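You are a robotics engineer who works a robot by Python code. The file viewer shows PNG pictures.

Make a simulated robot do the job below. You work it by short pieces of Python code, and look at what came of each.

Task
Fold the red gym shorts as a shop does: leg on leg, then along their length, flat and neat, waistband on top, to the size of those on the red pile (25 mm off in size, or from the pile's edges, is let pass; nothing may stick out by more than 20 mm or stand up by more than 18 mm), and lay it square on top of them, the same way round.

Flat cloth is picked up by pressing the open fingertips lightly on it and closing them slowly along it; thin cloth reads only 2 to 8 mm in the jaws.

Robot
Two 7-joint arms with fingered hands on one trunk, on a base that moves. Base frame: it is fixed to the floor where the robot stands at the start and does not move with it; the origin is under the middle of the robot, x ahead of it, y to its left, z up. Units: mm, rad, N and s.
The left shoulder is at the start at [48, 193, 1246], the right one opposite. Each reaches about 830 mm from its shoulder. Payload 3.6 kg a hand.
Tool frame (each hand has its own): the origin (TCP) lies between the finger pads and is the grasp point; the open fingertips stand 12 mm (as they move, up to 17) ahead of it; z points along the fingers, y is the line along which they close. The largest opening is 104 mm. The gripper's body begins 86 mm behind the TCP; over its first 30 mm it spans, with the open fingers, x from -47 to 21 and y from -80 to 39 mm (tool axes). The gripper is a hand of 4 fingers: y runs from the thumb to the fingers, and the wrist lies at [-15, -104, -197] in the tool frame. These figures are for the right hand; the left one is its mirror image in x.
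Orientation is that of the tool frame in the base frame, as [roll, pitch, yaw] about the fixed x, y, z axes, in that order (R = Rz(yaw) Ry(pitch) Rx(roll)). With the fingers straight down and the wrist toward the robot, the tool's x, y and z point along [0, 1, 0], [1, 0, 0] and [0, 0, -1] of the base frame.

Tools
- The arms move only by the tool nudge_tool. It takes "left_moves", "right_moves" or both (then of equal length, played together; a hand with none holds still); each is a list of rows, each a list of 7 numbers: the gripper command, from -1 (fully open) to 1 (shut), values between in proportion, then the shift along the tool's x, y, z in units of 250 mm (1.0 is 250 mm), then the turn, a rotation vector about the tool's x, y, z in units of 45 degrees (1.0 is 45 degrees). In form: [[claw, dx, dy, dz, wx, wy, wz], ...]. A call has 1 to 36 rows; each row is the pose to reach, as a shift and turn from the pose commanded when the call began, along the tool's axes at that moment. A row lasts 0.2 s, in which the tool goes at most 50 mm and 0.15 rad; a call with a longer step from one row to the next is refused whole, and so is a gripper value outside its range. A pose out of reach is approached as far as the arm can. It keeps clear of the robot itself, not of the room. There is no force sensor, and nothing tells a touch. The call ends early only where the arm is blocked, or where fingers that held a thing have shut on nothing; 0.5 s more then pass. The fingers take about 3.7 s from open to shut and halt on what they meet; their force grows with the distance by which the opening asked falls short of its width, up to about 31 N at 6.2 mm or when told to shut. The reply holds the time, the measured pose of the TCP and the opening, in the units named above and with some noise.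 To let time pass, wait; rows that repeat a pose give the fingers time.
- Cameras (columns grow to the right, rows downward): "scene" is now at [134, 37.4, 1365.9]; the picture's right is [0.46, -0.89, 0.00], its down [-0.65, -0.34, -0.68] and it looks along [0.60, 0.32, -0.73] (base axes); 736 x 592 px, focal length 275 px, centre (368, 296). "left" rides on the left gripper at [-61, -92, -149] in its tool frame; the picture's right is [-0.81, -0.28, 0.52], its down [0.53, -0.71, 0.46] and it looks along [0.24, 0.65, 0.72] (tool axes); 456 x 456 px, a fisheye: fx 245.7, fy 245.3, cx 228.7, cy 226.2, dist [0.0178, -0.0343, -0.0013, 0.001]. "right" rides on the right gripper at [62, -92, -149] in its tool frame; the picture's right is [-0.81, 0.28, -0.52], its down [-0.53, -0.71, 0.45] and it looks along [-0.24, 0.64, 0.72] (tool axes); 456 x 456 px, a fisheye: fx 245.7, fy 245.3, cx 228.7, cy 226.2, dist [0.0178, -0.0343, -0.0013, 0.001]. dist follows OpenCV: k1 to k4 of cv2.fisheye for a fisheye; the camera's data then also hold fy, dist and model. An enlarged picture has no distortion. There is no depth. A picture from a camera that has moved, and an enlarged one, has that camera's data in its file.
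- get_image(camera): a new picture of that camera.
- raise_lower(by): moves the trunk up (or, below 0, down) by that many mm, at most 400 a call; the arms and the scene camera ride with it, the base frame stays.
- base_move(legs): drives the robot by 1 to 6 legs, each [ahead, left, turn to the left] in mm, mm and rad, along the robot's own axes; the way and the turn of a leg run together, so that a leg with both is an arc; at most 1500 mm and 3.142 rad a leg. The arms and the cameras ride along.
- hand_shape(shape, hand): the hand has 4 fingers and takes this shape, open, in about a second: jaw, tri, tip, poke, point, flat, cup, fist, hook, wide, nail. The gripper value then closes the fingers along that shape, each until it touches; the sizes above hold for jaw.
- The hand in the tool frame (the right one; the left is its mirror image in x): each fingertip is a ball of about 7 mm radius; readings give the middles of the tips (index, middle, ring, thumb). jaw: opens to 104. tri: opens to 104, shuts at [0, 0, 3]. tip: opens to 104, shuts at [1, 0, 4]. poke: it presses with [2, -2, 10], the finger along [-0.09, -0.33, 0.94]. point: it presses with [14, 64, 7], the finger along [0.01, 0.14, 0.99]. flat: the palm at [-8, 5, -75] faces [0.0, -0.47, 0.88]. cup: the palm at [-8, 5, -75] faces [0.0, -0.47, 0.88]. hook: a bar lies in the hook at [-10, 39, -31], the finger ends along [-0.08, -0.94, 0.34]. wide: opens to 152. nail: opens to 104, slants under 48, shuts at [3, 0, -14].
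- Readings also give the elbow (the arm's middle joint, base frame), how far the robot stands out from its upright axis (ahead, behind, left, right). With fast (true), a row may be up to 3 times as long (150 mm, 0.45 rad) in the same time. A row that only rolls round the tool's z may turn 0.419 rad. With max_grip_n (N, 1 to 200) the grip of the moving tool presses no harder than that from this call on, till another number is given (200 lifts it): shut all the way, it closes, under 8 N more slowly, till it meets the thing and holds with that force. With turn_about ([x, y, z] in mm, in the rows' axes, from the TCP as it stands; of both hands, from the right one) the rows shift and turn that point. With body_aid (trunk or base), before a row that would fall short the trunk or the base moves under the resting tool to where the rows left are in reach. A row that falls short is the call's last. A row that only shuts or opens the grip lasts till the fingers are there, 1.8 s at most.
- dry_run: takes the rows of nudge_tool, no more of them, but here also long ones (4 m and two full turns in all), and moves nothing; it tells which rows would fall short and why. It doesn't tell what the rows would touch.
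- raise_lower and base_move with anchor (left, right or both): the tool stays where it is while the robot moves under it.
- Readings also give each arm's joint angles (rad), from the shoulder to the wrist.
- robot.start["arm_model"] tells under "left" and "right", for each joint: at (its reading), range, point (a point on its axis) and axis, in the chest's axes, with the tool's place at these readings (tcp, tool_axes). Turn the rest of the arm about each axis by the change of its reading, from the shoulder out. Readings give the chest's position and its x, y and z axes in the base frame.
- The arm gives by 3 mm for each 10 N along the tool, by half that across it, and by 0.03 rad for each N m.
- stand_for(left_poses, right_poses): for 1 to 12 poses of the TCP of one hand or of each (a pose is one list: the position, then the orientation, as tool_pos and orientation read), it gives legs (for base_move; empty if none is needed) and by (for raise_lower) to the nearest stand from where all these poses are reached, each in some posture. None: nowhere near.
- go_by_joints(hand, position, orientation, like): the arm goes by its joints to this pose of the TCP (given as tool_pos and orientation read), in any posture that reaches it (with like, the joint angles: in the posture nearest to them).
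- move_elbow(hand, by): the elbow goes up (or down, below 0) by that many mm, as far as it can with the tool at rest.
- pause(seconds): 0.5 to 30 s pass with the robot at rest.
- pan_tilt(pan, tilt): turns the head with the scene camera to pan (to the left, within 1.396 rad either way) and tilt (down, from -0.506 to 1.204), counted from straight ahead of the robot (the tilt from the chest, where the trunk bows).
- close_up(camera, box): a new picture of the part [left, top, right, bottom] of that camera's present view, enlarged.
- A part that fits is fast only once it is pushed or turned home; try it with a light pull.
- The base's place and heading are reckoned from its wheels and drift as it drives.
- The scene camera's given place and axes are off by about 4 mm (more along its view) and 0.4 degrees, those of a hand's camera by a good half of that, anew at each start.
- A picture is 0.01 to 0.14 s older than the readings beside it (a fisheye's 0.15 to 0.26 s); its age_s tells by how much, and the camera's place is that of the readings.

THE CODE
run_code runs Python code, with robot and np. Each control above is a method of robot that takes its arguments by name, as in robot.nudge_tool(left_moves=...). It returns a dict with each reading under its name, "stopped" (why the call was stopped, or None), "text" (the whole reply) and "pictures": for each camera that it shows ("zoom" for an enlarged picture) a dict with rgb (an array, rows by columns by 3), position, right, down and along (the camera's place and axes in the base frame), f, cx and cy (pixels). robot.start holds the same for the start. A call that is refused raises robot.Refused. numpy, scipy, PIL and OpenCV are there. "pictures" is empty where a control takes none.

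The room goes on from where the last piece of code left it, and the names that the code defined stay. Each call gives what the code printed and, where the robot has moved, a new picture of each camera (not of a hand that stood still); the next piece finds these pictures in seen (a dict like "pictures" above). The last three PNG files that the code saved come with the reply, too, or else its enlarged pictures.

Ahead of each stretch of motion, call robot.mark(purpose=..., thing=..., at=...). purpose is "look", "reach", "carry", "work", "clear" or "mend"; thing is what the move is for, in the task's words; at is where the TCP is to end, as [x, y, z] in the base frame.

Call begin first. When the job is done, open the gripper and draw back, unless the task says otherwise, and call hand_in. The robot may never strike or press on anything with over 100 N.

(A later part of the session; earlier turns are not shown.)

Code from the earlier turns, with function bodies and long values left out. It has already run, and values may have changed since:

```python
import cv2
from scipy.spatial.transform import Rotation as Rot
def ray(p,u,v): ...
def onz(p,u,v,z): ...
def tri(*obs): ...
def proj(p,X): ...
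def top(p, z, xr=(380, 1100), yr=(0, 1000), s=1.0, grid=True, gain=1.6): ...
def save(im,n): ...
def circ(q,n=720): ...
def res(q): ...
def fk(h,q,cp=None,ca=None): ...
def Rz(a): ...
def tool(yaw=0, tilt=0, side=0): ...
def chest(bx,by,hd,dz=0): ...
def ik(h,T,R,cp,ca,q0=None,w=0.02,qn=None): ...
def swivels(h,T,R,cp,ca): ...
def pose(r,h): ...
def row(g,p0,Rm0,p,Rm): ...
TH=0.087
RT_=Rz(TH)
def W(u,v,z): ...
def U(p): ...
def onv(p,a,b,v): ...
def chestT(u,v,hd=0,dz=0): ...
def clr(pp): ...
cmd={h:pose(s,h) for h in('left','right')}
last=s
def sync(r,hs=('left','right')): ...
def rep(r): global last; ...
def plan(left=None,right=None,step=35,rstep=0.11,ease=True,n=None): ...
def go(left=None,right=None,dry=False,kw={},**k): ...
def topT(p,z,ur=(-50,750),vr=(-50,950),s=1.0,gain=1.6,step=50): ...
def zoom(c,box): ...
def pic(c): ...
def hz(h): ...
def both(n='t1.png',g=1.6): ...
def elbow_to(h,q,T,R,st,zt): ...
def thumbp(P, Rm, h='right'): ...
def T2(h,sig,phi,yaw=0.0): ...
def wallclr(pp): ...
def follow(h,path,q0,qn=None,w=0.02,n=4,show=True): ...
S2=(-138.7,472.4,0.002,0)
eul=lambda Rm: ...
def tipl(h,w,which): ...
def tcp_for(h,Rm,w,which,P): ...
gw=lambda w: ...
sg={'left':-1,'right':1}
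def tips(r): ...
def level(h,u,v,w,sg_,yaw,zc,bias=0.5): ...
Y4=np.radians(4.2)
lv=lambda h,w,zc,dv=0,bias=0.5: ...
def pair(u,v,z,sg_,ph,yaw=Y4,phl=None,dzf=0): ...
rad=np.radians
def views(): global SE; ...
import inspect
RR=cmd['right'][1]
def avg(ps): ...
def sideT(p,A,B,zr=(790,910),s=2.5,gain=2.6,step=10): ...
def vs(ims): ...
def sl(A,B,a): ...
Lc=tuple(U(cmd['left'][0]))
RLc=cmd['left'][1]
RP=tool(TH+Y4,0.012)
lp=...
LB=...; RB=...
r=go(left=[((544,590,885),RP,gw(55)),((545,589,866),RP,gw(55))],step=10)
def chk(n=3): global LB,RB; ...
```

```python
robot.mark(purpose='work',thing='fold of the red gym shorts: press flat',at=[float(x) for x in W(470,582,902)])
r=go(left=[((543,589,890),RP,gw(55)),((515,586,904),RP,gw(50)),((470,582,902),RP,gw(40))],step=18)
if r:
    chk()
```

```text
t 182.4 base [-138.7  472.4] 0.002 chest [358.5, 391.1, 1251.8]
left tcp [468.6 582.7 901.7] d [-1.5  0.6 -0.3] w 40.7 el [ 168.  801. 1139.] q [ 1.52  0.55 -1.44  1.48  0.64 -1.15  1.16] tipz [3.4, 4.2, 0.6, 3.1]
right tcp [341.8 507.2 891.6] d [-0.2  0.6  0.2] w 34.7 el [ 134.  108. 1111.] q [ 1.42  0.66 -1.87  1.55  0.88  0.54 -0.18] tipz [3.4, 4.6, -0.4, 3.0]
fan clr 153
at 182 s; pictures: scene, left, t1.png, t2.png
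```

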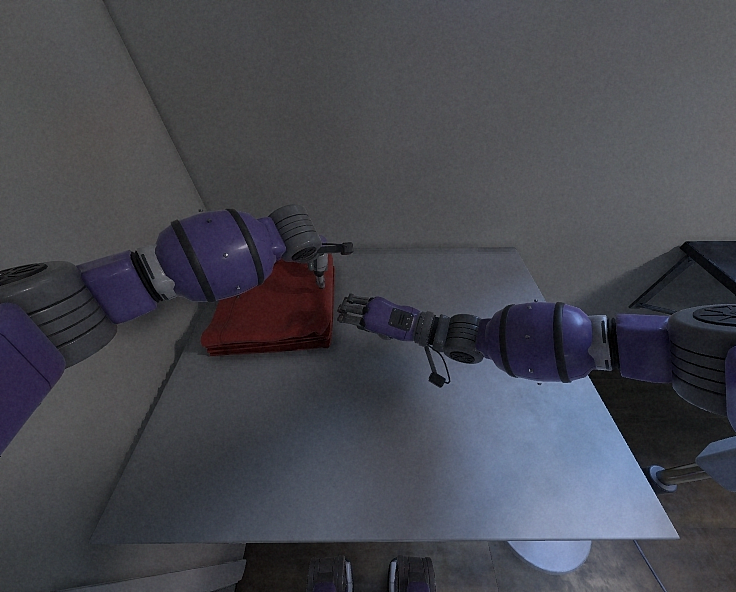

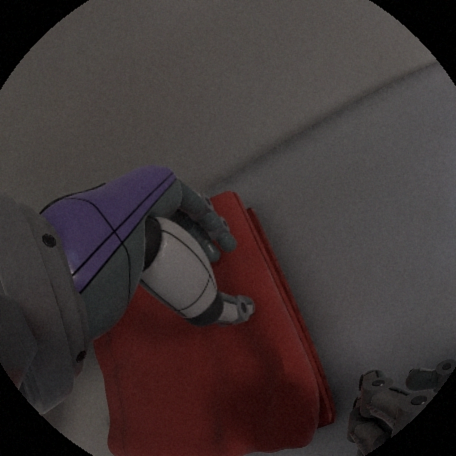

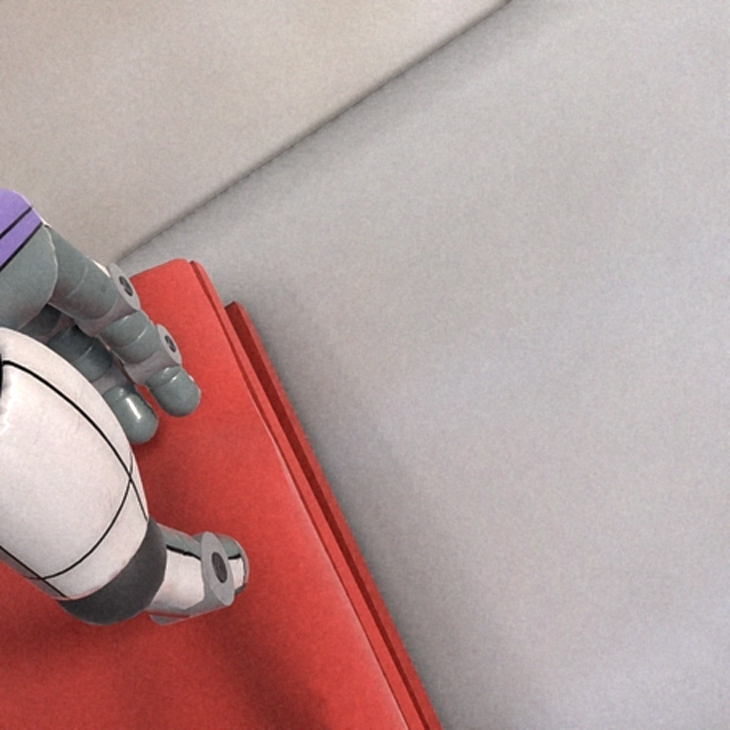

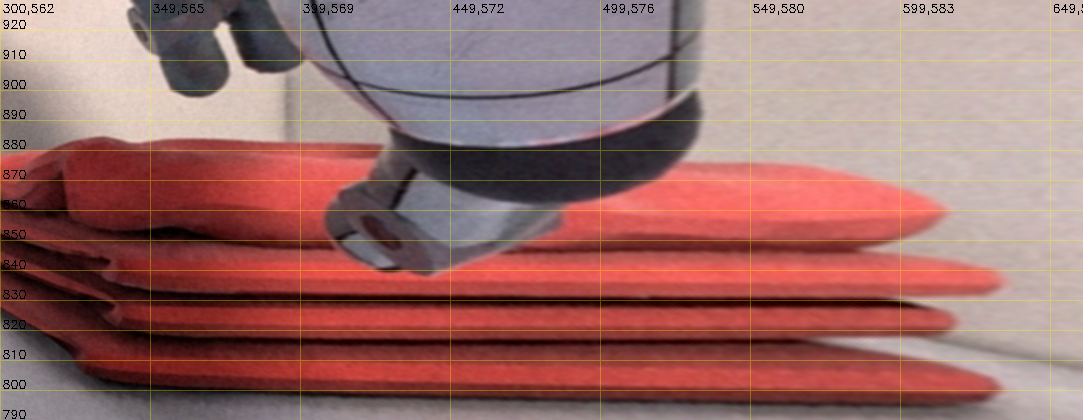

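```python
robot.mark(purpose='work',thing='fold of the red gym shorts: press flat',at=[float(x) for x in W(452,581,866)])
r=go(left=[((455,581,888),RP,gw(50)),((452,581,866),RP,gw(50))],step=10)
if r:
    tips(r);chk()
```

```text
t 183.8 base [-138.7  472.4] 0.002 chest [358.0, 390.9, 1251.9]
left tcp [451.6 580.3 869. ] d [-0.3 -0.8  3. ] w 49.5 el [ 159.  803. 1121.] q [ 1.45  0.56 -1.45  1.5   0.56 -1.12  1.22] tipz [3.4, 2.7, -0.1, 2.3]
right tcp [341.4 507.  891.7] d [-0.5  0.4  0.3] w 34.7 el [ 134.  108. 1111.] q [ 1.42  0.66 -1.87  1.55  0.88  0.54 -0.18] tipz [3.4, 4.6, -0.4, 3.0]
fan clr 153
left [array([483.5, 575.6, 865.9]), array([482.7, 592.9, 866.7]), array([482. , 610.2, 869.5]), array([420.1, 578. , 866.4])] [-6.8, 31.5, 3.4] [-0.2, -31.6, 2.3]
right [array([337. , 528.8, 905.5]), array([351.8, 523.9, 910.1]), array([364. , 515.9, 919.6]), array([343.8, 491. , 871.6])] [5.5, 25.3, 3.4] [0.5, -25.7, 3.0]
at 184 s; pictures: scene, left, t1.png, t2.png
```

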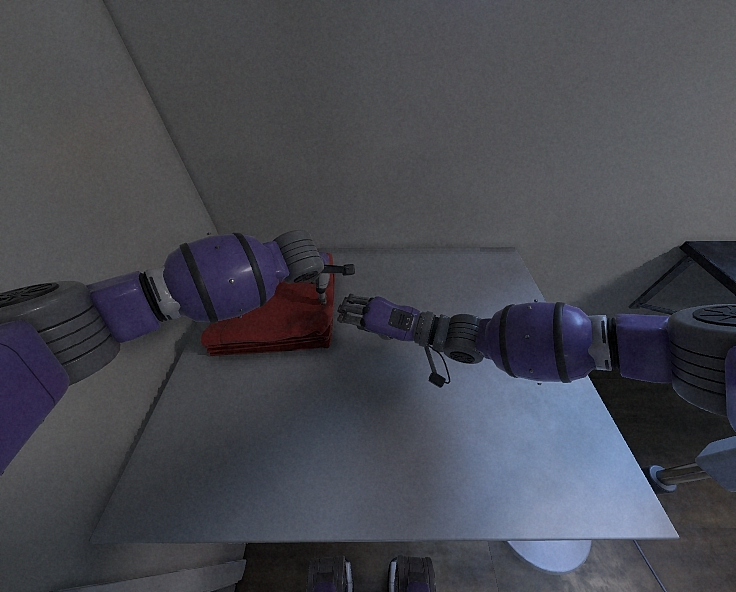

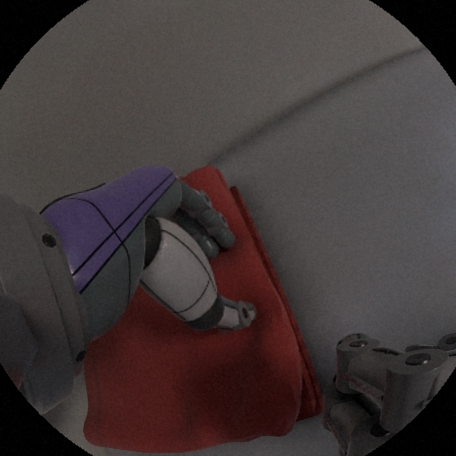

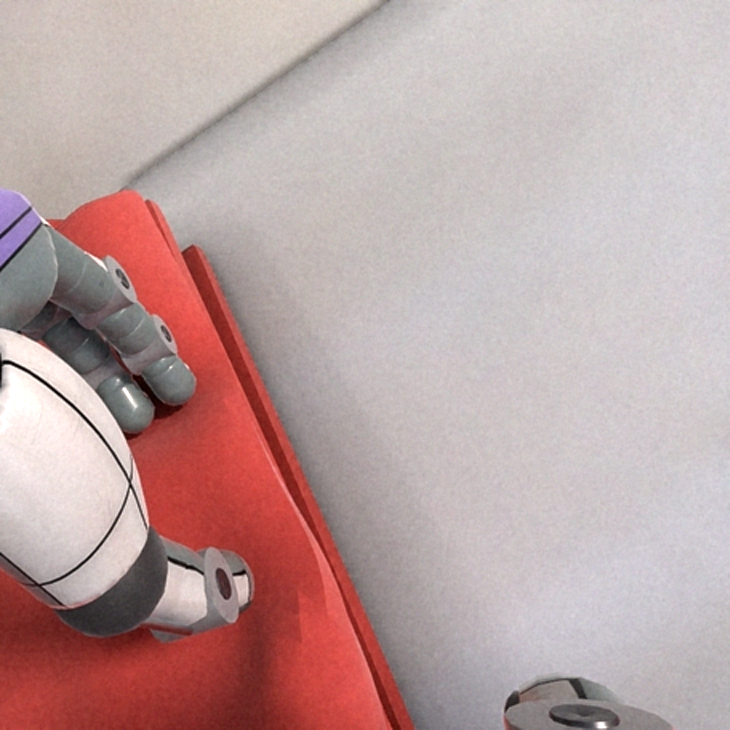

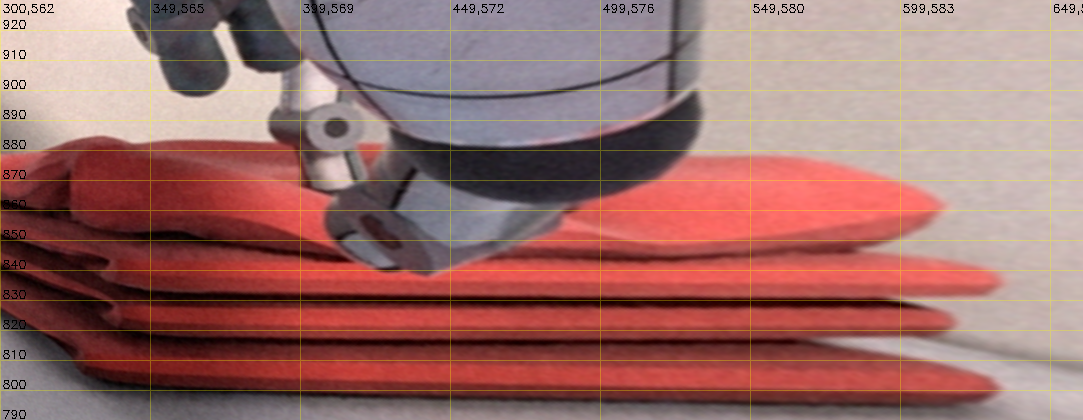

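```python
def tipsT(h,w):
    y=w/2+7;s_=sg[h]
    return np.array([[6*s_,y,3.6],[-11*s_,y,4.],[-28*s_,y,0.3],[0,-y,2.8]])
def tcp_for(h,Rm,w,P,k=0): return tuple(np.array(P,float)-RT_.T@Rm@tipsT(h,w)[k])
q0=last['left_joint angles'];Lc=tuple(U(cmd['left'][0]))
for yaw,tilt,side in[(0,-10,0),(0,-15,15),(0,-15,-15),(0,-20,25),(0,-20,-25),(-30,-15,20),(-30,-15,-20),(-30,-25,-25),(-30,-25,25)]:
    Rm=tool(TH+rad(yaw),rad(tilt),rad(side));T=tcp_for('left',Rm,12,(488,812,862),1)
    print(yaw,tilt,side,[(RT_.T@Rm@t+T).round() .tolist() for t in tipsT('left',12)])
    q=follow('left',[(S2,Lc,RP),(S2,(500,680,930),sl(RP,Rm,.7))],q0,show=False)
    follow('left',[(S2,T,Rm)],q)
```

```text
0 -10 0 [[488.0, 795.0, 862.0], [488.0, 812.0, 862.0], [489.0, 829.0, 866.0], [463.0, 801.0, 868.0]]
l (-138.7, 472.4, 0.002, 0) [476. 801. 868.] e 0 el [ 130.  862. 1148.] wr [ 407.  816. 1080.] clr -33 q [ 1.48  0.77 -1.32  1.06  1.18 -0.91  0.33] m 1.02
0 -15 15 [[487.0, 795.0, 858.0], [488.0, 812.0, 862.0], [490.0, 827.0, 870.0], [462.0, 801.0, 867.0]]
l (-138.7, 472.4, 0.002, 0) [476. 800. 866.] e 0 el [ 154.  834. 1154.] wr [ 425.  764. 1081.] clr -5 q [ 1.55  0.66 -1.44  1.02  0.99 -1.06  0.38] m 0.95
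0 -15 -15 [[489.0, 796.0, 867.0], [488.0, 812.0, 862.0], [488.0, 829.0, 861.0], [464.0, 802.0, 873.0]]
l (-138.7, 472.4, 0.002, 0) [477. 802. 872.] e 0 el [ 143.  841. 1139.] wr [ 425.  868. 1079.] clr -21 q [ 1.44  0.68 -1.11  0.74  1.46 -1.01  0.03] m 0.71
0 -20 25 [[486.0, 796.0, 856.0], [488.0, 812.0, 862.0], [492.0, 826.0, 872.0], [462.0, 802.0, 868.0]]
l (-138.7, 472.4, 0.002, 0) [475. 800. 865.] e 0 el [ 173.  805. 1155.] wr [ 441.  731. 1075.] clr 24 q [ 1.58  0.56 -1.51  0.92  0.92 -1.16  0.33] m 0.85
0 -20 -25 [[491.0, 797.0, 869.0], [488.0, 812.0, 862.0], [487.0, 829.0, 858.0], [466.0, 803.0, 876.0]]
l (-138.7, 472.4, 0.002, 0) [479. 804. 874.] e 3 el [ 182.  786. 1156.] wr [ 435.  898. 1073.] clr -50 q [ 1.54  0.47 -0.91  0.19  1.51 -1.15 -0.27] m 0.16
-30 -15 20 [[479.0, 799.0, 857.0], [488.0, 812.0, 862.0], [497.0, 824.0, 871.0], [460.0, 816.0, 866.0]]
l (-138.7, 472.4, 0.002, 0) [471. 808. 865.] e 0 el [ 134.  864. 1161.] wr [ 400.  788. 1076.] clr -35 q [ 1.55  0.78 -1.5   1.15  1.12 -0.86 -0.16] m 1.06
-30 -15 -20 [[481.0, 797.0, 868.0], [488.0, 812.0, 862.0], [496.0, 827.0, 860.0], [462.0, 815.0, 873.0]]
l (-138.7, 472.4, 0.002, 0) [474. 810. 873.] e 21 el [ 184.  784. 1160.] wr [ 440.  894. 1080.] clr -46 q [ 1.58  0.47 -1.12  0.19  1.73 -1.22 -0.81] m 0.16
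-30 -25 -25 [[483.0, 797.0, 869.0], [488.0, 812.0, 862.0], [495.0, 828.0, 859.0], [465.0, 814.0, 878.0]]
l (-138.7, 472.4, 0.002, 0) [477. 809. 875.] e 43 el [ 189.  776. 1165.] wr [ 448.  880. 1091.] clr -32 q [ 1.59  0.45 -1.08  0.19  1.59 -1.29 -0.66] m 0.16
-30 -25 25 [[478.0, 800.0, 856.0], [488.0, 812.0, 862.0], [499.0, 822.0, 872.0], [461.0, 815.0, 870.0]]
l (-138.7, 472.4, 0.002, 0) [472. 808. 867.] e 0 el [ 157.  834. 1162.] wr [ 422.  756. 1078.] clr -6 q [ 1.6   0.67 -1.55  1.04  1.07 -1.02 -0.21] m 0.99
at 184 s; pictures: none, as the robot has not moved
```

```python
def safe(h,wps,minclr=10,st=S2):
    q=np.array(last[h+'_joint angles']);prev=(tuple(U(cmd[h][0])),cmd[h][1]);c=1e9;em=0
    for T,Rm,_ in wps:
        for a in np.linspace(0,1,6)[1:]:
            cp,ca=chestT(*st);q,e,pp=ik(h,W(*(np.array(prev[0])*(1-a)+np.array(T)*a)),sl(prev[1],Rm,a),cp,ca,q,w=0.02,qn=None)
            c=min(c,clr(pp) if h=='right' else wallclr(pp));em=max(em,e)
        prev=(T,Rm)
    print(h,'min clearance',round(c),'err',round(em),'end elbow',U(pp[3]).round(),'q',q.round(2))
    return c>=minclr and em<3
def sgo(left=None,right=None,**k):
    ok=[safe(h,w) for h,w in(('left',left),('right',right)) if w]
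    if all(ok): return go(left=left,right=right,**k)
    print('NOT MOVED')
RN=T2('right',-3,20,Y4);TN=np.array(tcp_for('right',RN,48,(346,574,863),0))
print(TN,[(RT_.T@RN@t+TN).round().tolist() for t in tipsT('right',48)])
lp=[((456,581,892),RP,gw(50)),((490,590,925),RP,gw(50)),((525,605,975),RP,gw(50))]
rp=[((343,509,896),RR,gw(38)),((346,520,901),sl(RR,RN,.45),gw(44)),(tuple(TN+[0,0,38]),RN,gw(48))]
robot.mark(purpose='reach',thing='near end of the fold of the red gym shorts, to press it flat',at=[float(x) for x in W(*rp[-1][0])])
r=sgo(left=lp,right=rp,step=22,rstep=0.1)
if r:
    tips(r)
    LB=avg([zoom('left',[130,170,400,440]) for _ in range(3)])
    save(topT(LB,868,ur=(250,700),vr=(480,920),s=2,gain=2.4),'t1.png')
    SB=avg([zoom('scene',[190,230,400,390]) for _ in range(3)]);save(np.clip(SB['rgb']*2.5,0,255).astype('u1'),'t2.png')
```

```text
[354.37923965 544.28121329 855.48055458] [[346.0, 574.0, 863.0], [363.0, 576.0, 862.0], [380.0, 576.0, 864.0], [356.0, 516.0, 842.0]]
left min clearance 23 err 0 end elbow [ 187.  787. 1176.] q [ 1.66  0.49 -1.36  1.27  0.81 -1.15  0.93]
right min clearance 154 err 0 end elbow [ 221.  257. 1240.] q [ 1.98  0.13 -2.54  1.16  0.56  0.75  1.02]
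t 186.9 base [-138.7  472.4] 0.002 chest [358.0, 391.2, 1252.8]
left tcp [523.9 605.7 974.8] d [-1.1  0.6 -0.2] w 50.6 el [ 187.  788. 1177.] q [ 1.66  0.5  -1.36  1.27  0.82 -1.15  0.93] tipz [3.4, 3.9, -0.1, 3.5]
right tcp [353.9 545.5 893.8] d [-0.5  1.2  0.3] w 47.1 el [ 218.  249. 1232.] q [ 1.95  0.15 -2.46  1.15  0.44  0.73  1.08] tipz [3.4, 4.2, 0.5, 3.3]
fan clr 287
left [array([555.8, 601. , 971.6]), array([554.7, 618.6, 971.2]), array([554.2, 635.7, 975.3]), array([491.8, 602.9, 971. ])] [-6.8, 31.5, 3.4] [-0.6, -32.3, 3.5]
right [array([345.9, 575.1, 901.5]), array([362.3, 576.8, 899.9]), array([379.7, 577.6, 902.7]), array([355. , 516.3, 879.7])] [5.7, 30.9, 3.4] [0.9, -32.3, 3.3]
at 187 s; pictures: scene, right, left, t1.png, t2.png
```

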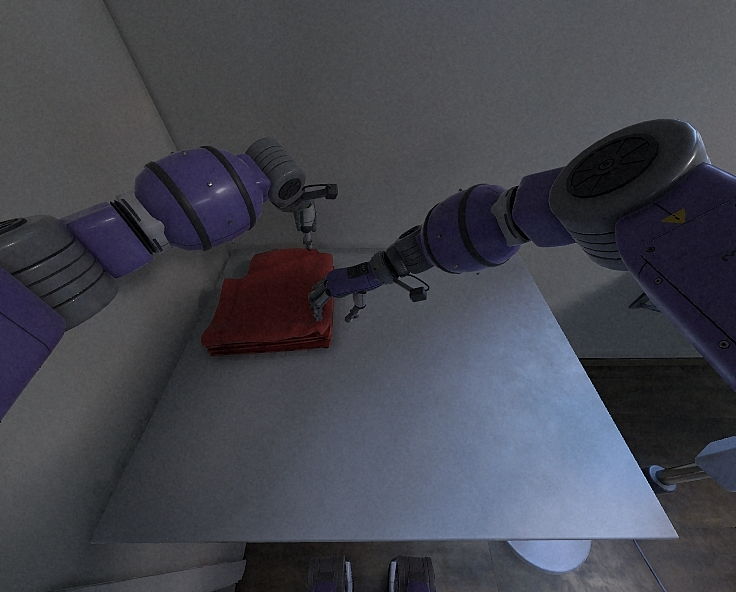

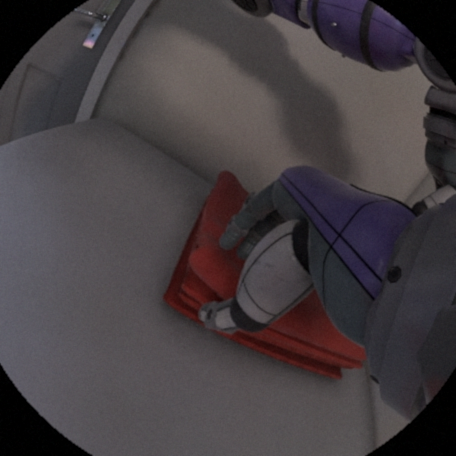

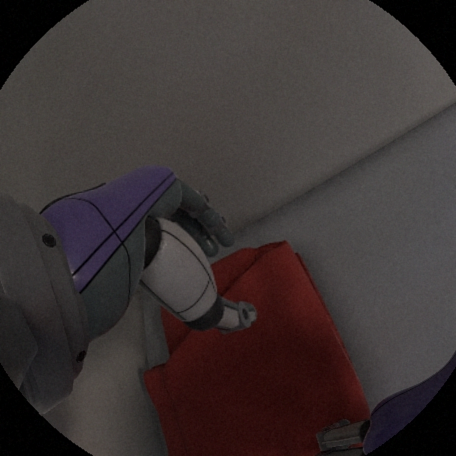

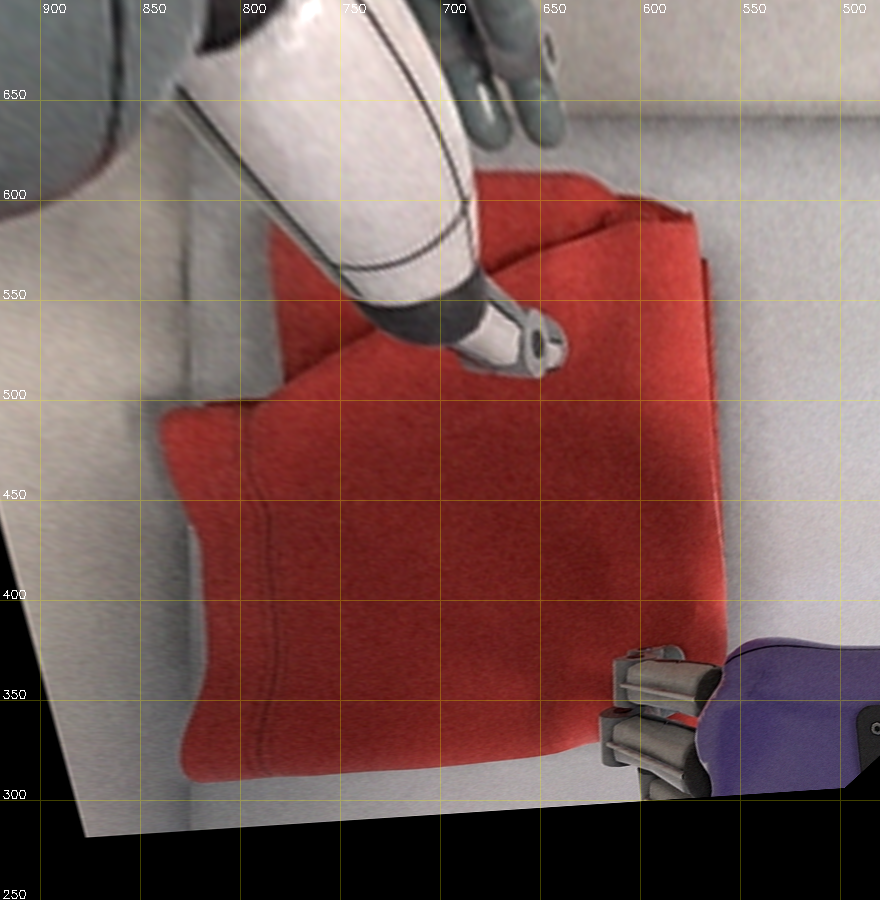

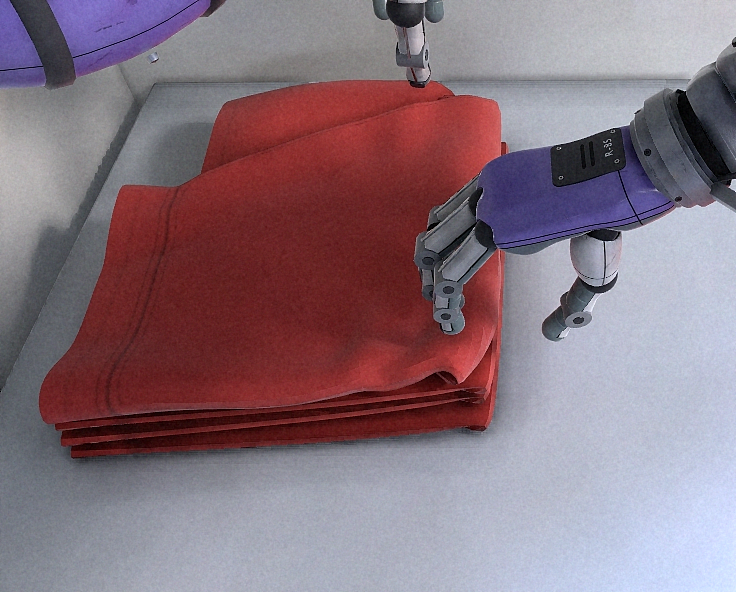

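```python
robot.mark(purpose='work',thing='fold of the red gym shorts: press flat',at=[float(x) for x in W(*(TN+[0,2,0]))])
r=sgo(right=[(tuple(TN+[0,2,18]),RN,gw(48)),(tuple(TN+[0,2,0]),RN,gw(48))],step=9)
if r:
    tips(r)
    RB=avg([zoom('right',[130,160,380,410]) for _ in range(3)]);save(np.clip(cv2.resize(RB['rgb'],None,fx=1.6,fy=1.6,interpolation=cv2.INTER_CUBIC)*2.5,0,255).astype('u1'),'t1.png')
    SB=avg([zoom('scene',[190,230,400,390]) for _ in range(3)]);save(np.clip(SB['rgb']*2.5,0,255).astype('u1'),'t2.png')
```

```text
right min clearance 287 err 0 end elbow [ 218.  259. 1199.] q [ 1.84  0.12 -2.46  1.03  0.44  0.76  1.05]
t 188.3 base [-138.7  472.4] 0.002 chest [357.9, 391.1, 1252.4]
left tcp [523.8 605.7 975.2] d [-1.2  0.6  0.2] w 50.6 el [ 187.  788. 1177.] q [ 1.66  0.5  -1.36  1.27  0.82 -1.15  0.93] tipz [3.4, 3.9, -0.1, 3.5]
right tcp [354.7 547.3 858.1] d [0.2 1.  2.6] w 48.1 el [ 213.  247. 1189.] q [ 1.8   0.16 -2.34  1.03  0.26  0.74  1.14] tipz [3.4, 4.1, -0.6, 3.3]
fan clr 282
left [array([555.7, 601.1, 972. ]), array([554.6, 618.6, 971.6]), array([554.1, 635.7, 975.7]), array([491.7, 602.9, 971.4])] [-6.8, 31.5, 3.4] [-0.6, -32.3, 3.5]
right [array([346.6, 576.8, 866. ]), array([363.3, 579.5, 864.9]), array([380.2, 579.9, 868.7]), array([355.8, 518.1, 843.8])] [5.7, 30.9, 3.4] [0.9, -32.3, 3.3]
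at 188 s; pictures: scene, right, t1.png, t2.png
```

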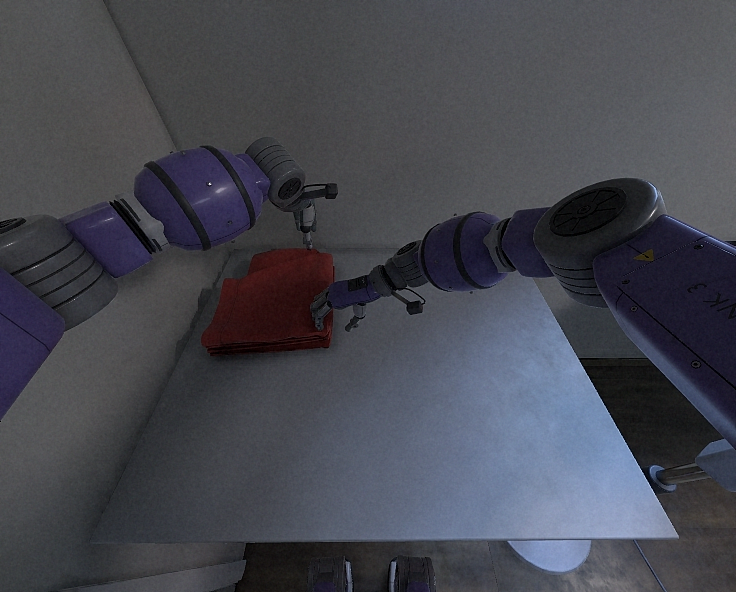

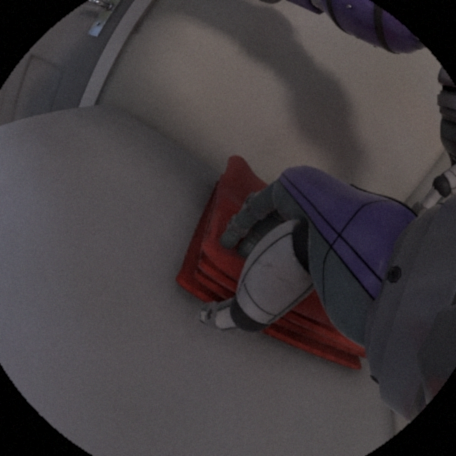

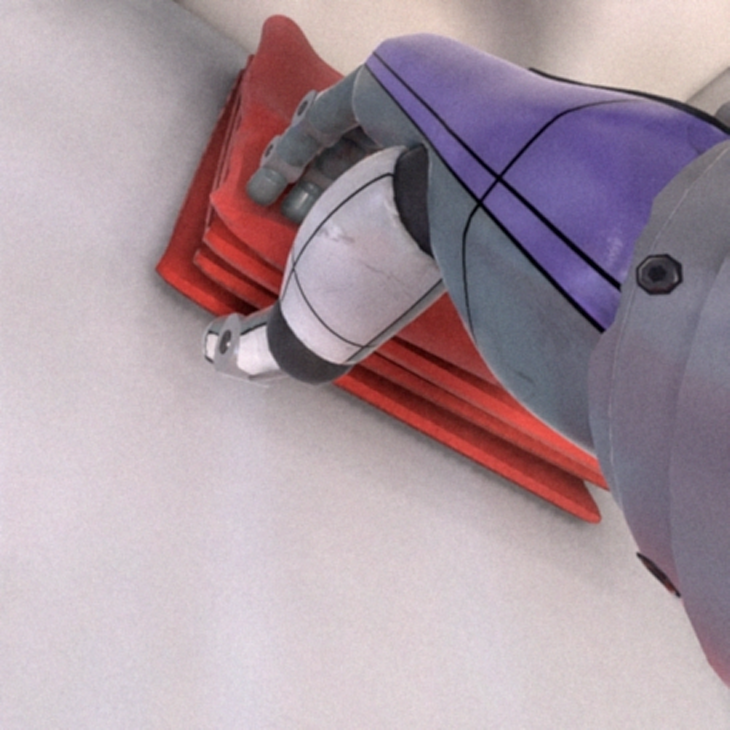

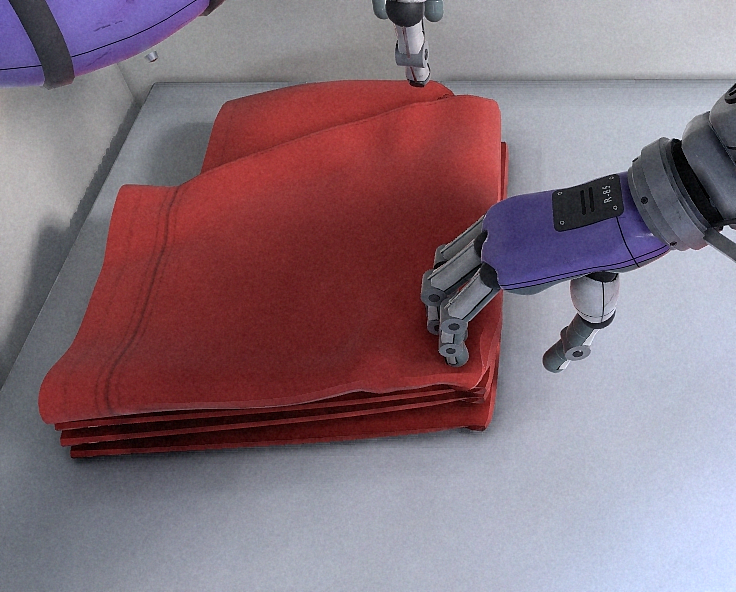

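```python
RV=T2('right',32,45,rad(-15));TV=(375,465,872)
print('cam',U(W(*TV)+RV@np.array([62,-92,-149.])),'wrist',U(W(*TV)+RV@np.array([-15,-104,-197.])),[(RT_.T@RV@t+TV).round().tolist() for t in tipsT('right',58)])
rp=[(tuple(TN+[0,1,30]),RN,gw(48)),((360,508,893),sl(RN,RV,.3),gw(52)),(TV,RV,gw(58))]
robot.mark(purpose='clear',thing='red gym shorts',at=[float(x) for x in W(*TV)])
r=sgo(right=rp,step=20,rstep=0.11)
def pano(p,az=(90,20),el=(-22,8),s=16,gain=2.6):
    A,E=np.meshgrid(np.radians(np.arange(az[0],az[1],-1/s)),np.radians(np.arange(el[1],el[0],-1/s)))
    X=np.stack([np.cos(A),np.sin(A),np.tan(E)],-1)*300@RT_.T+np.array(p['position'])
    a,b=proj(p,X)
    im=cv2.remap(p['rgb'],np.nan_to_num(a,nan=-9).astype('f4'),np.nan_to_num(b,nan=-9).astype('f4'),cv2.INTER_CUBIC)
    im=np.clip(im.astype(float)*gain,0,255).astype('u1').copy();ov=im.copy()
    for e in range(el[0],el[1],2):
        r_=int((el[1]-e)*s);cv2.line(ov,(0,r_),(im.shape[1],r_),(0,0,255) if e==0 else (255,255,0),1);cv2.putText(im,str(e),(2,r_-2),0,0.4,(0,0,0))
    for a_ in range(az[1],az[0],5):
        c=int((az[0]-a_)*s);cv2.line(ov,(c,0),(c,im.shape[0]),(255,255,0),1);cv2.putText(im,str(a_),(c+2,12),0,0.4,(0,0,0))
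    return cv2.addWeighted(im,0.7,ov,0.3,0)
if r:
    f=pic('right');P_=np.array([W(u,v,z) for u,v in((305,835),(330,550),(640,570),(510,840)) for z in(800,890)]);a,b=proj(f,P_)
    box=[int(a.min()-6),int(b.min()-6),int(a.max()+6),int(b.max()+6)];print(box)
    RC=avg([zoom('right',box) for _ in range(4)]);print(U(RC['position']))
    save(pano(RC),'t1.png');save(vs([sideT(RC,(300,575),(660,598),s=3),sideT(RC,(320,860),(348,520),s=3)]),'t2.png')
```

```text
cam [214.  372.3 873.1] wrist [235.4 298.2 922.2] [[380.0, 495.0, 893.0], [392.0, 485.0, 899.0], [402.0, 473.0, 908.0], [370.0, 442.0, 845.0]]
right min clearance 114 err 0 end elbow [  25.  116. 1005.] q [ 0.74  0.62 -0.97  1.6   0.16  0.18  0.13]
t 191.2 base [-138.7  472.4] 0.002 chest [358.8, 391.2, 1251.1]
left tcp [524.2 606.1 975. ] d [-0.9  1.1  0. ] w 50.6 el [ 187.  789. 1176.] q [ 1.66  0.5  -1.36  1.28  0.82 -1.15  0.92] tipz [3.4, 3.9, -0.1, 3.5]
right tcp [374.8 465.6 872. ] d [-0.3  0.6  0. ] w 57.0 el [  22.  118. 1001.] q [ 0.74  0.61 -0.95  1.61  0.05  0.17  0.23] tipz [4.1, 4.0, 0.6, 3.4]
fan clr 114
[70, 86, 254, 317]
[213.7 373.  873.9]
at 191 s; pictures: scene, right, t1.png, t2.png
```

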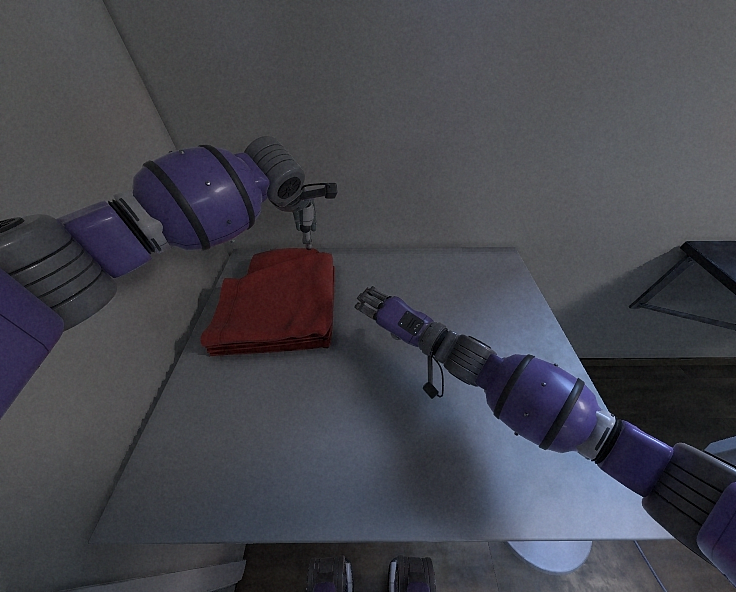

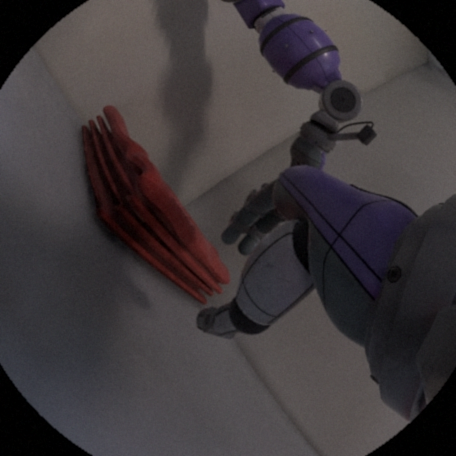

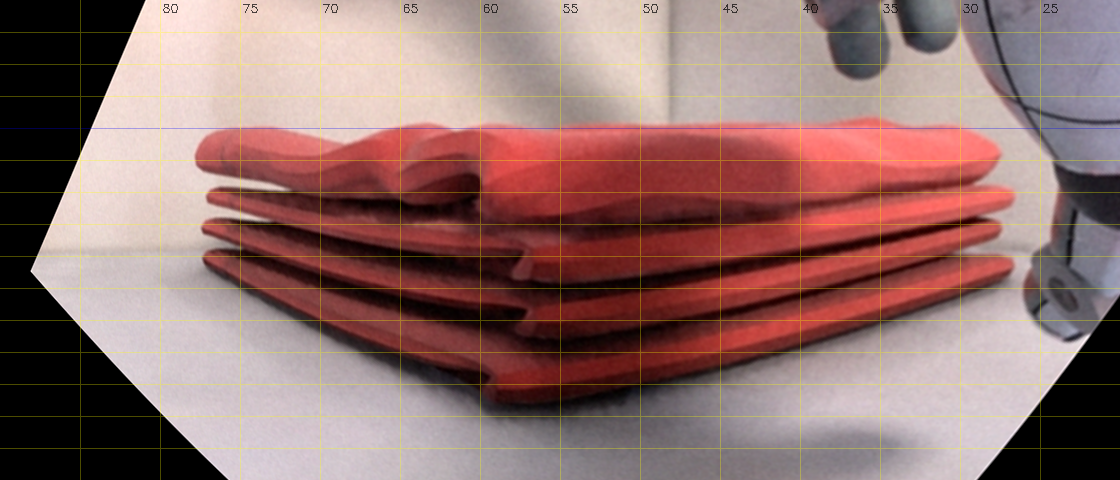

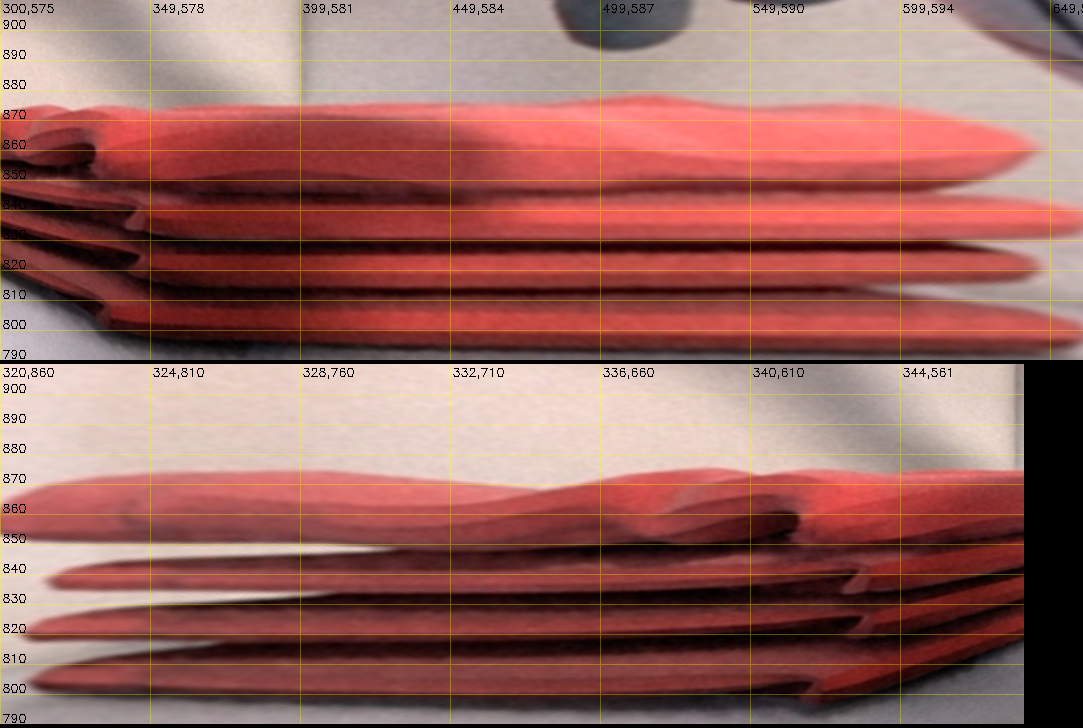

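```python
def azbox(f,az,el=(-5,3)):
    P_=np.array([np.array([np.cos(rad(a)),np.sin(rad(a)),np.tan(rad(e))])*300@RT_.T+np.array(f['position']) for a in az for e in el]);a,b=proj(f,P_)
    return [int(a.min()-2),int(b.min()-2),int(a.max()+2),int(b.max()+2)]
def fine(n=8,azs=((80,60),(62,42),(44,24)),gain=2.4):
    f=pic('right');out=[]
    for az in azs:
        p=avg([zoom('right',azbox(f,az)) for _ in range(n)]);out.append(pano(p,az=az,el=(-4,2),s=55,gain=gain))
    return vs(out)
save(fine(),'t1.png')
SB=avg([zoom('scene',[215,240,340,310]) for _ in range(6)]);save(np.clip(cv2.resize(SB['rgb'],None,fx=1.5,fy=1.5,interpolation=cv2.INTER_CUBIC)*2.8,0,255).astype('u1'),'t2.png')
LB=avg([zoom('left',[130,220,400,456]) for _ in range(6)]);save(topT(LB,868,ur=(280,660),vr=(520,880),s=2.5,gain=3),'t3.png')
```

```text
at 191 s; pictures: t1.png, t2.png, t3.png
```

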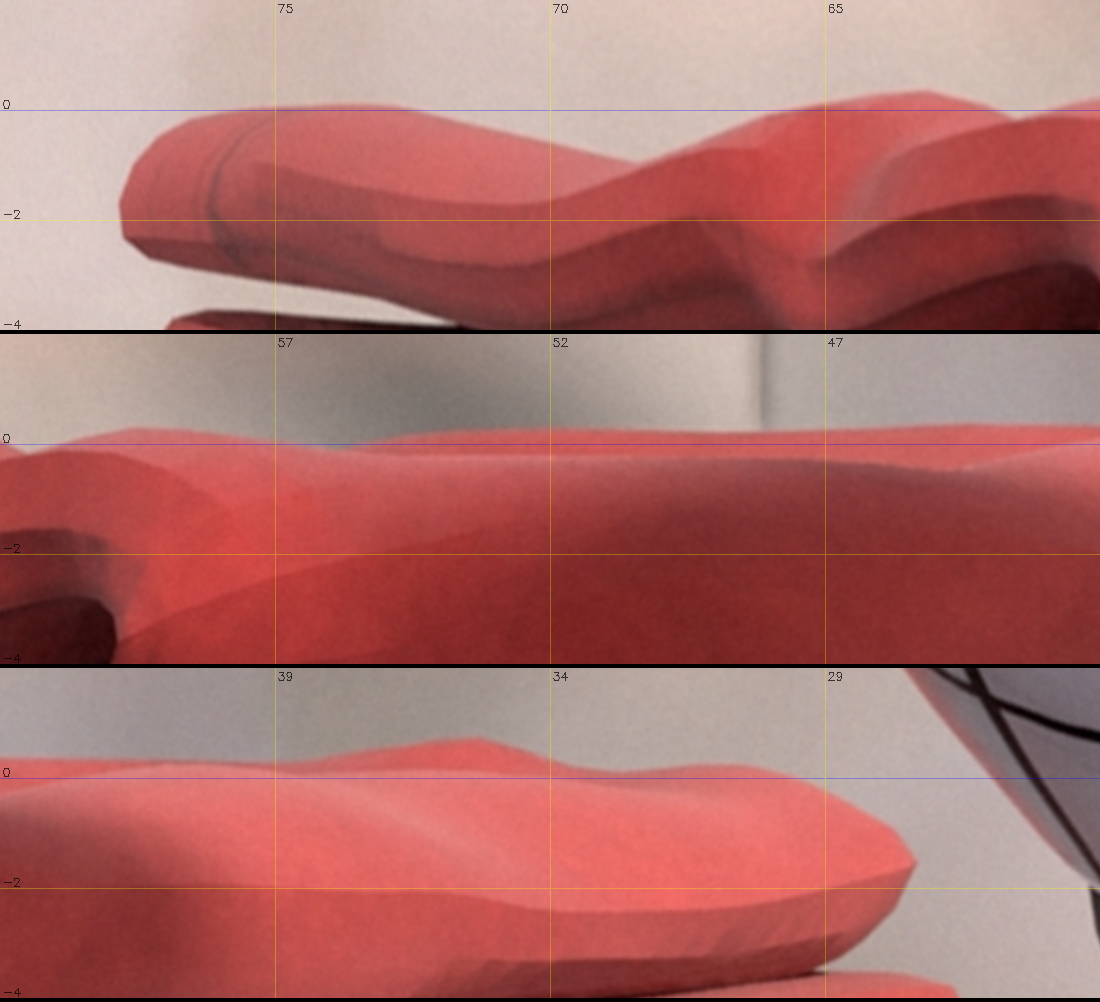

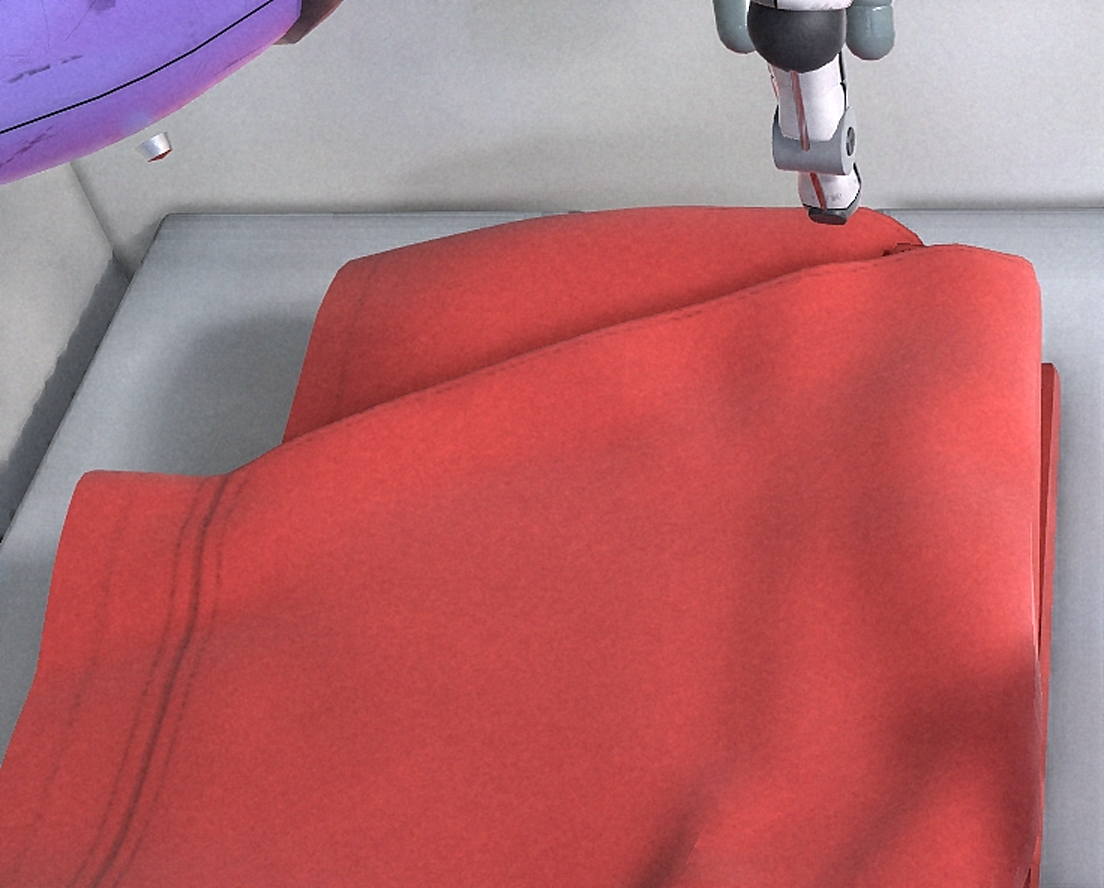

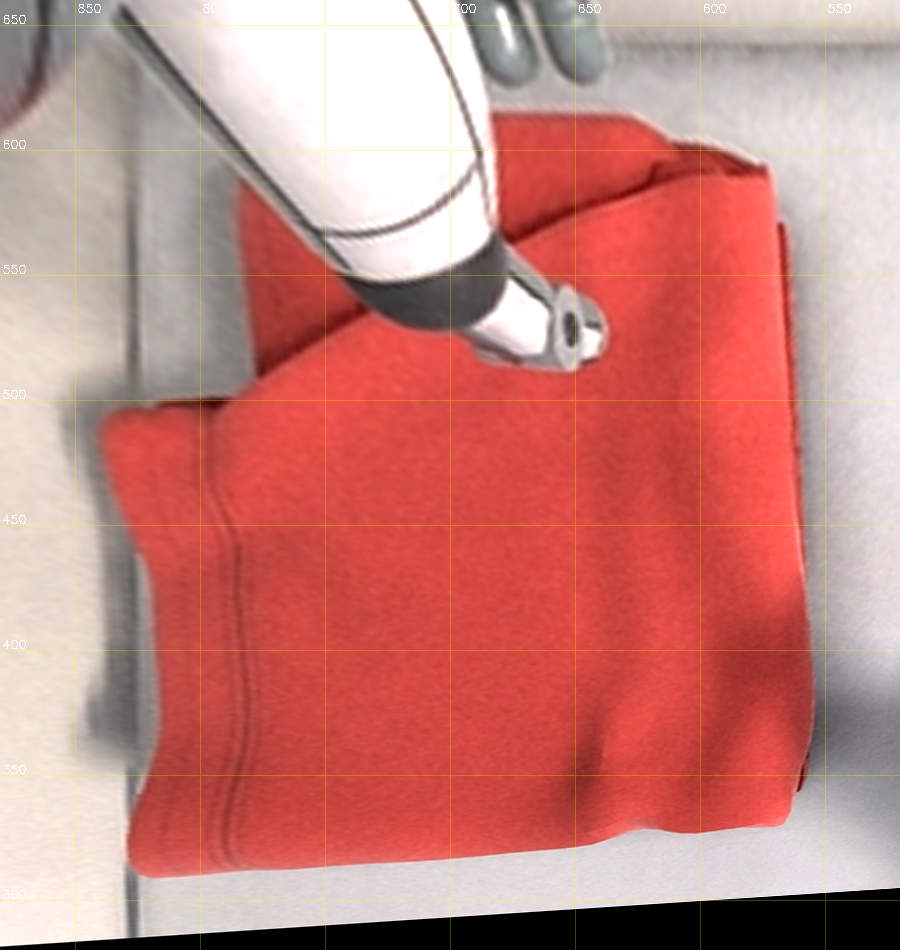

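```python
q0=last['left_joint angles'];Lc=tuple(U(cmd['left'][0]))
for P,yaw in(((566,640,862),16),((533,720,862),28),((486,803,861),8)):
    for tilt,side in((-8,-3),(-16,-3),(-24,-3),(-30,-3),(-24,6),(-30,6)):
        Rm=tool(TH+rad(yaw),rad(tilt),rad(side));T=tcp_for('left',Rm,24,P,1)
        q=follow('left',[(S2,Lc,RP),(S2,tuple(np.array(T)+[0,0,40]),Rm)],q0,show=False)
        print(tilt,side,[round((RT_.T@Rm@t+T)[2]) for t in tipsT('left',24)],end=' ');follow('left',[(S2,T,Rm)],q)
```

```text
-8 -3 [863, 862, 865, 869] l (-138.7, 472.4, 0.002, 0) [551. 625. 869.] e 0 el [ 201.  707. 1144.] wr [ 471.  628. 1078.] clr 122 q [ 1.56  0.22 -1.33  0.62  0.92 -0.96  0.81] m 0.58
-16 -3 [863, 862, 865, 874] l (-138.7, 472.4, 0.002, 0) [553. 625. 872.] e 8 el [ 210.  650. 1164.] wr [ 489.  637. 1089.] clr 179 q [ 1.62  0.04 -1.16  0.19  0.99 -0.97  0.5 ] m 0.16
-24 -3 [863, 862, 865, 879] l (-138.7, 472.4, 0.002, 0) [554. 625. 874.] e 28 el [ 211.  655. 1169.] wr [ 492.  646. 1097.] clr 174 q [ 1.63  0.05 -1.06  0.19  0.96 -1.05  0.46] m 0.16
-30 -3 [863, 862, 864, 883] l (-138.7, 472.4, 0.002, 0) [555. 626. 875.] e 43 el [ 212.  658. 1171.] wr [ 493.  652. 1102.] clr 171 q [ 1.64  0.06 -1.08  0.19  1.02 -1.1   0.45] m 0.16
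-24 6 [861, 862, 867, 877] l (-138.7, 472.4, 0.002, 0) [554. 625. 872.] e 34 el [ 210.  641. 1169.] wr [ 490.  619. 1098.] clr 188 q [ 1.64  0.01 -1.16  0.19  0.91 -1.08  0.47] m 0.16
-30 6 [861, 862, 867, 881] l (-138.7, 472.4, 0.002, 0) [555. 625. 874.] e 49 el [ 212.  645. 1172.] wr [ 492.  627. 1104.] clr 184 q [ 1.65  0.02 -1.18  0.19  0.98 -1.12  0.44] m 0.16
-8 -3 [863, 862, 865, 869] l (-138.7, 472.4, 0.002, 0) [522. 702. 869.] e 0 el [ 176.  784. 1138.] wr [ 443.  689. 1078.] clr 45 q [ 1.52  0.48 -1.34  0.94  0.83 -1.08  1.1 ] m 0.88
-16 -3 [863, 862, 865, 874] l (-138.7, 472.4, 0.002, 0) [523. 703. 872.] e 0 el [ 191.  754. 1148.] wr [ 470.  703. 1089.] clr 75 q [ 1.56  0.38 -1.29  0.68  1.01 -1.11  0.87] m 0.64
-24 -3 [863, 862, 865, 879] l (-138.7, 472.4, 0.002, 0) [524. 703. 874.] e 7 el [ 210.  692. 1168.] wr [ 489.  717. 1096.] clr 129 q [ 1.63  0.17 -1.14  0.19  1.06 -1.12  0.55] m 0.16
-30 -3 [863, 862, 864, 883] l (-138.7, 472.4, 0.002, 0) [526. 704. 875.] e 21 el [ 210.  696. 1170.] wr [ 489.  726. 1100.] clr 122 q [ 1.64  0.19 -1.14  0.19  1.12 -1.16  0.53] m 0.16
-24 6 [861, 862, 867, 877] l (-138.7, 472.4, 0.002, 0) [524. 702. 872.] e 15 el [ 211.  677. 1169.] wr [ 491.  690. 1097.] clr 151 q [ 1.64  0.13 -1.22  0.19  1.   -1.15  0.56] m 0.16
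-30 6 [861, 862, 867, 881] l (-138.7, 472.4, 0.002, 0) [525. 703. 874.] e 29 el [ 211.  682. 1171.] wr [ 492.  699. 1102.] clr 143 q [ 1.64  0.14 -1.17  0.19  1.01 -1.2   0.52] m 0.16
-8 -3 [862, 861, 864, 868] l (-138.7, 472.4, 0.002, 0) [469. 790. 868.] e 0 el [ 118.  874. 1147.] wr [ 391.  804. 1077.] clr -45 q [ 1.45  0.82 -1.33  1.18  1.07 -0.89  0.62] m 1.12
-16 -3 [862, 861, 864, 873] l (-138.7, 472.4, 0.002, 0) [471. 790. 871.] e 0 el [ 141.  849. 1148.] wr [ 421.  809. 1088.] clr -20 q [ 1.49  0.72 -1.29  0.98  1.2  -1.03  0.45] m 0.95
-24 -3 [862, 861, 864, 878] l (-138.7, 472.4, 0.002, 0) [472. 790. 873.] e 0 el [ 170.  808. 1153.] wr [ 453.  813. 1094.] clr 20 q [ 1.55  0.57 -1.25  0.68  1.28 -1.16  0.25] m 0.64
-30 -3 [862, 861, 863, 882] l (-138.7, 472.4, 0.002, 0) [473. 790. 874.] e 4 el [ 201.  743. 1169.] wr [ 472.  815. 1097.] clr 33 q [ 1.63  0.34 -1.23  0.19  1.33 -1.21 -0.  ] m 0.16
-24 6 [860, 861, 866, 876] l (-138.7, 472.4, 0.002, 0) [472. 789. 871.] e 0 el [ 175.  800. 1156.] wr [ 458.  782. 1094.] clr 29 q [ 1.57  0.54 -1.33  0.72  1.17 -1.19  0.3 ] m 0.68
-30 6 [860, 861, 866, 880] l (-138.7, 472.4, 0.002, 0) [473. 790. 873.] e 2 el [ 205.  727. 1168.] wr [ 479.  785. 1097.] clr 63 q [ 1.64  0.29 -1.3   0.19  1.24 -1.22  0.  ] m 0.16
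at 191 s; pictures: none, as the robot has not moved
```

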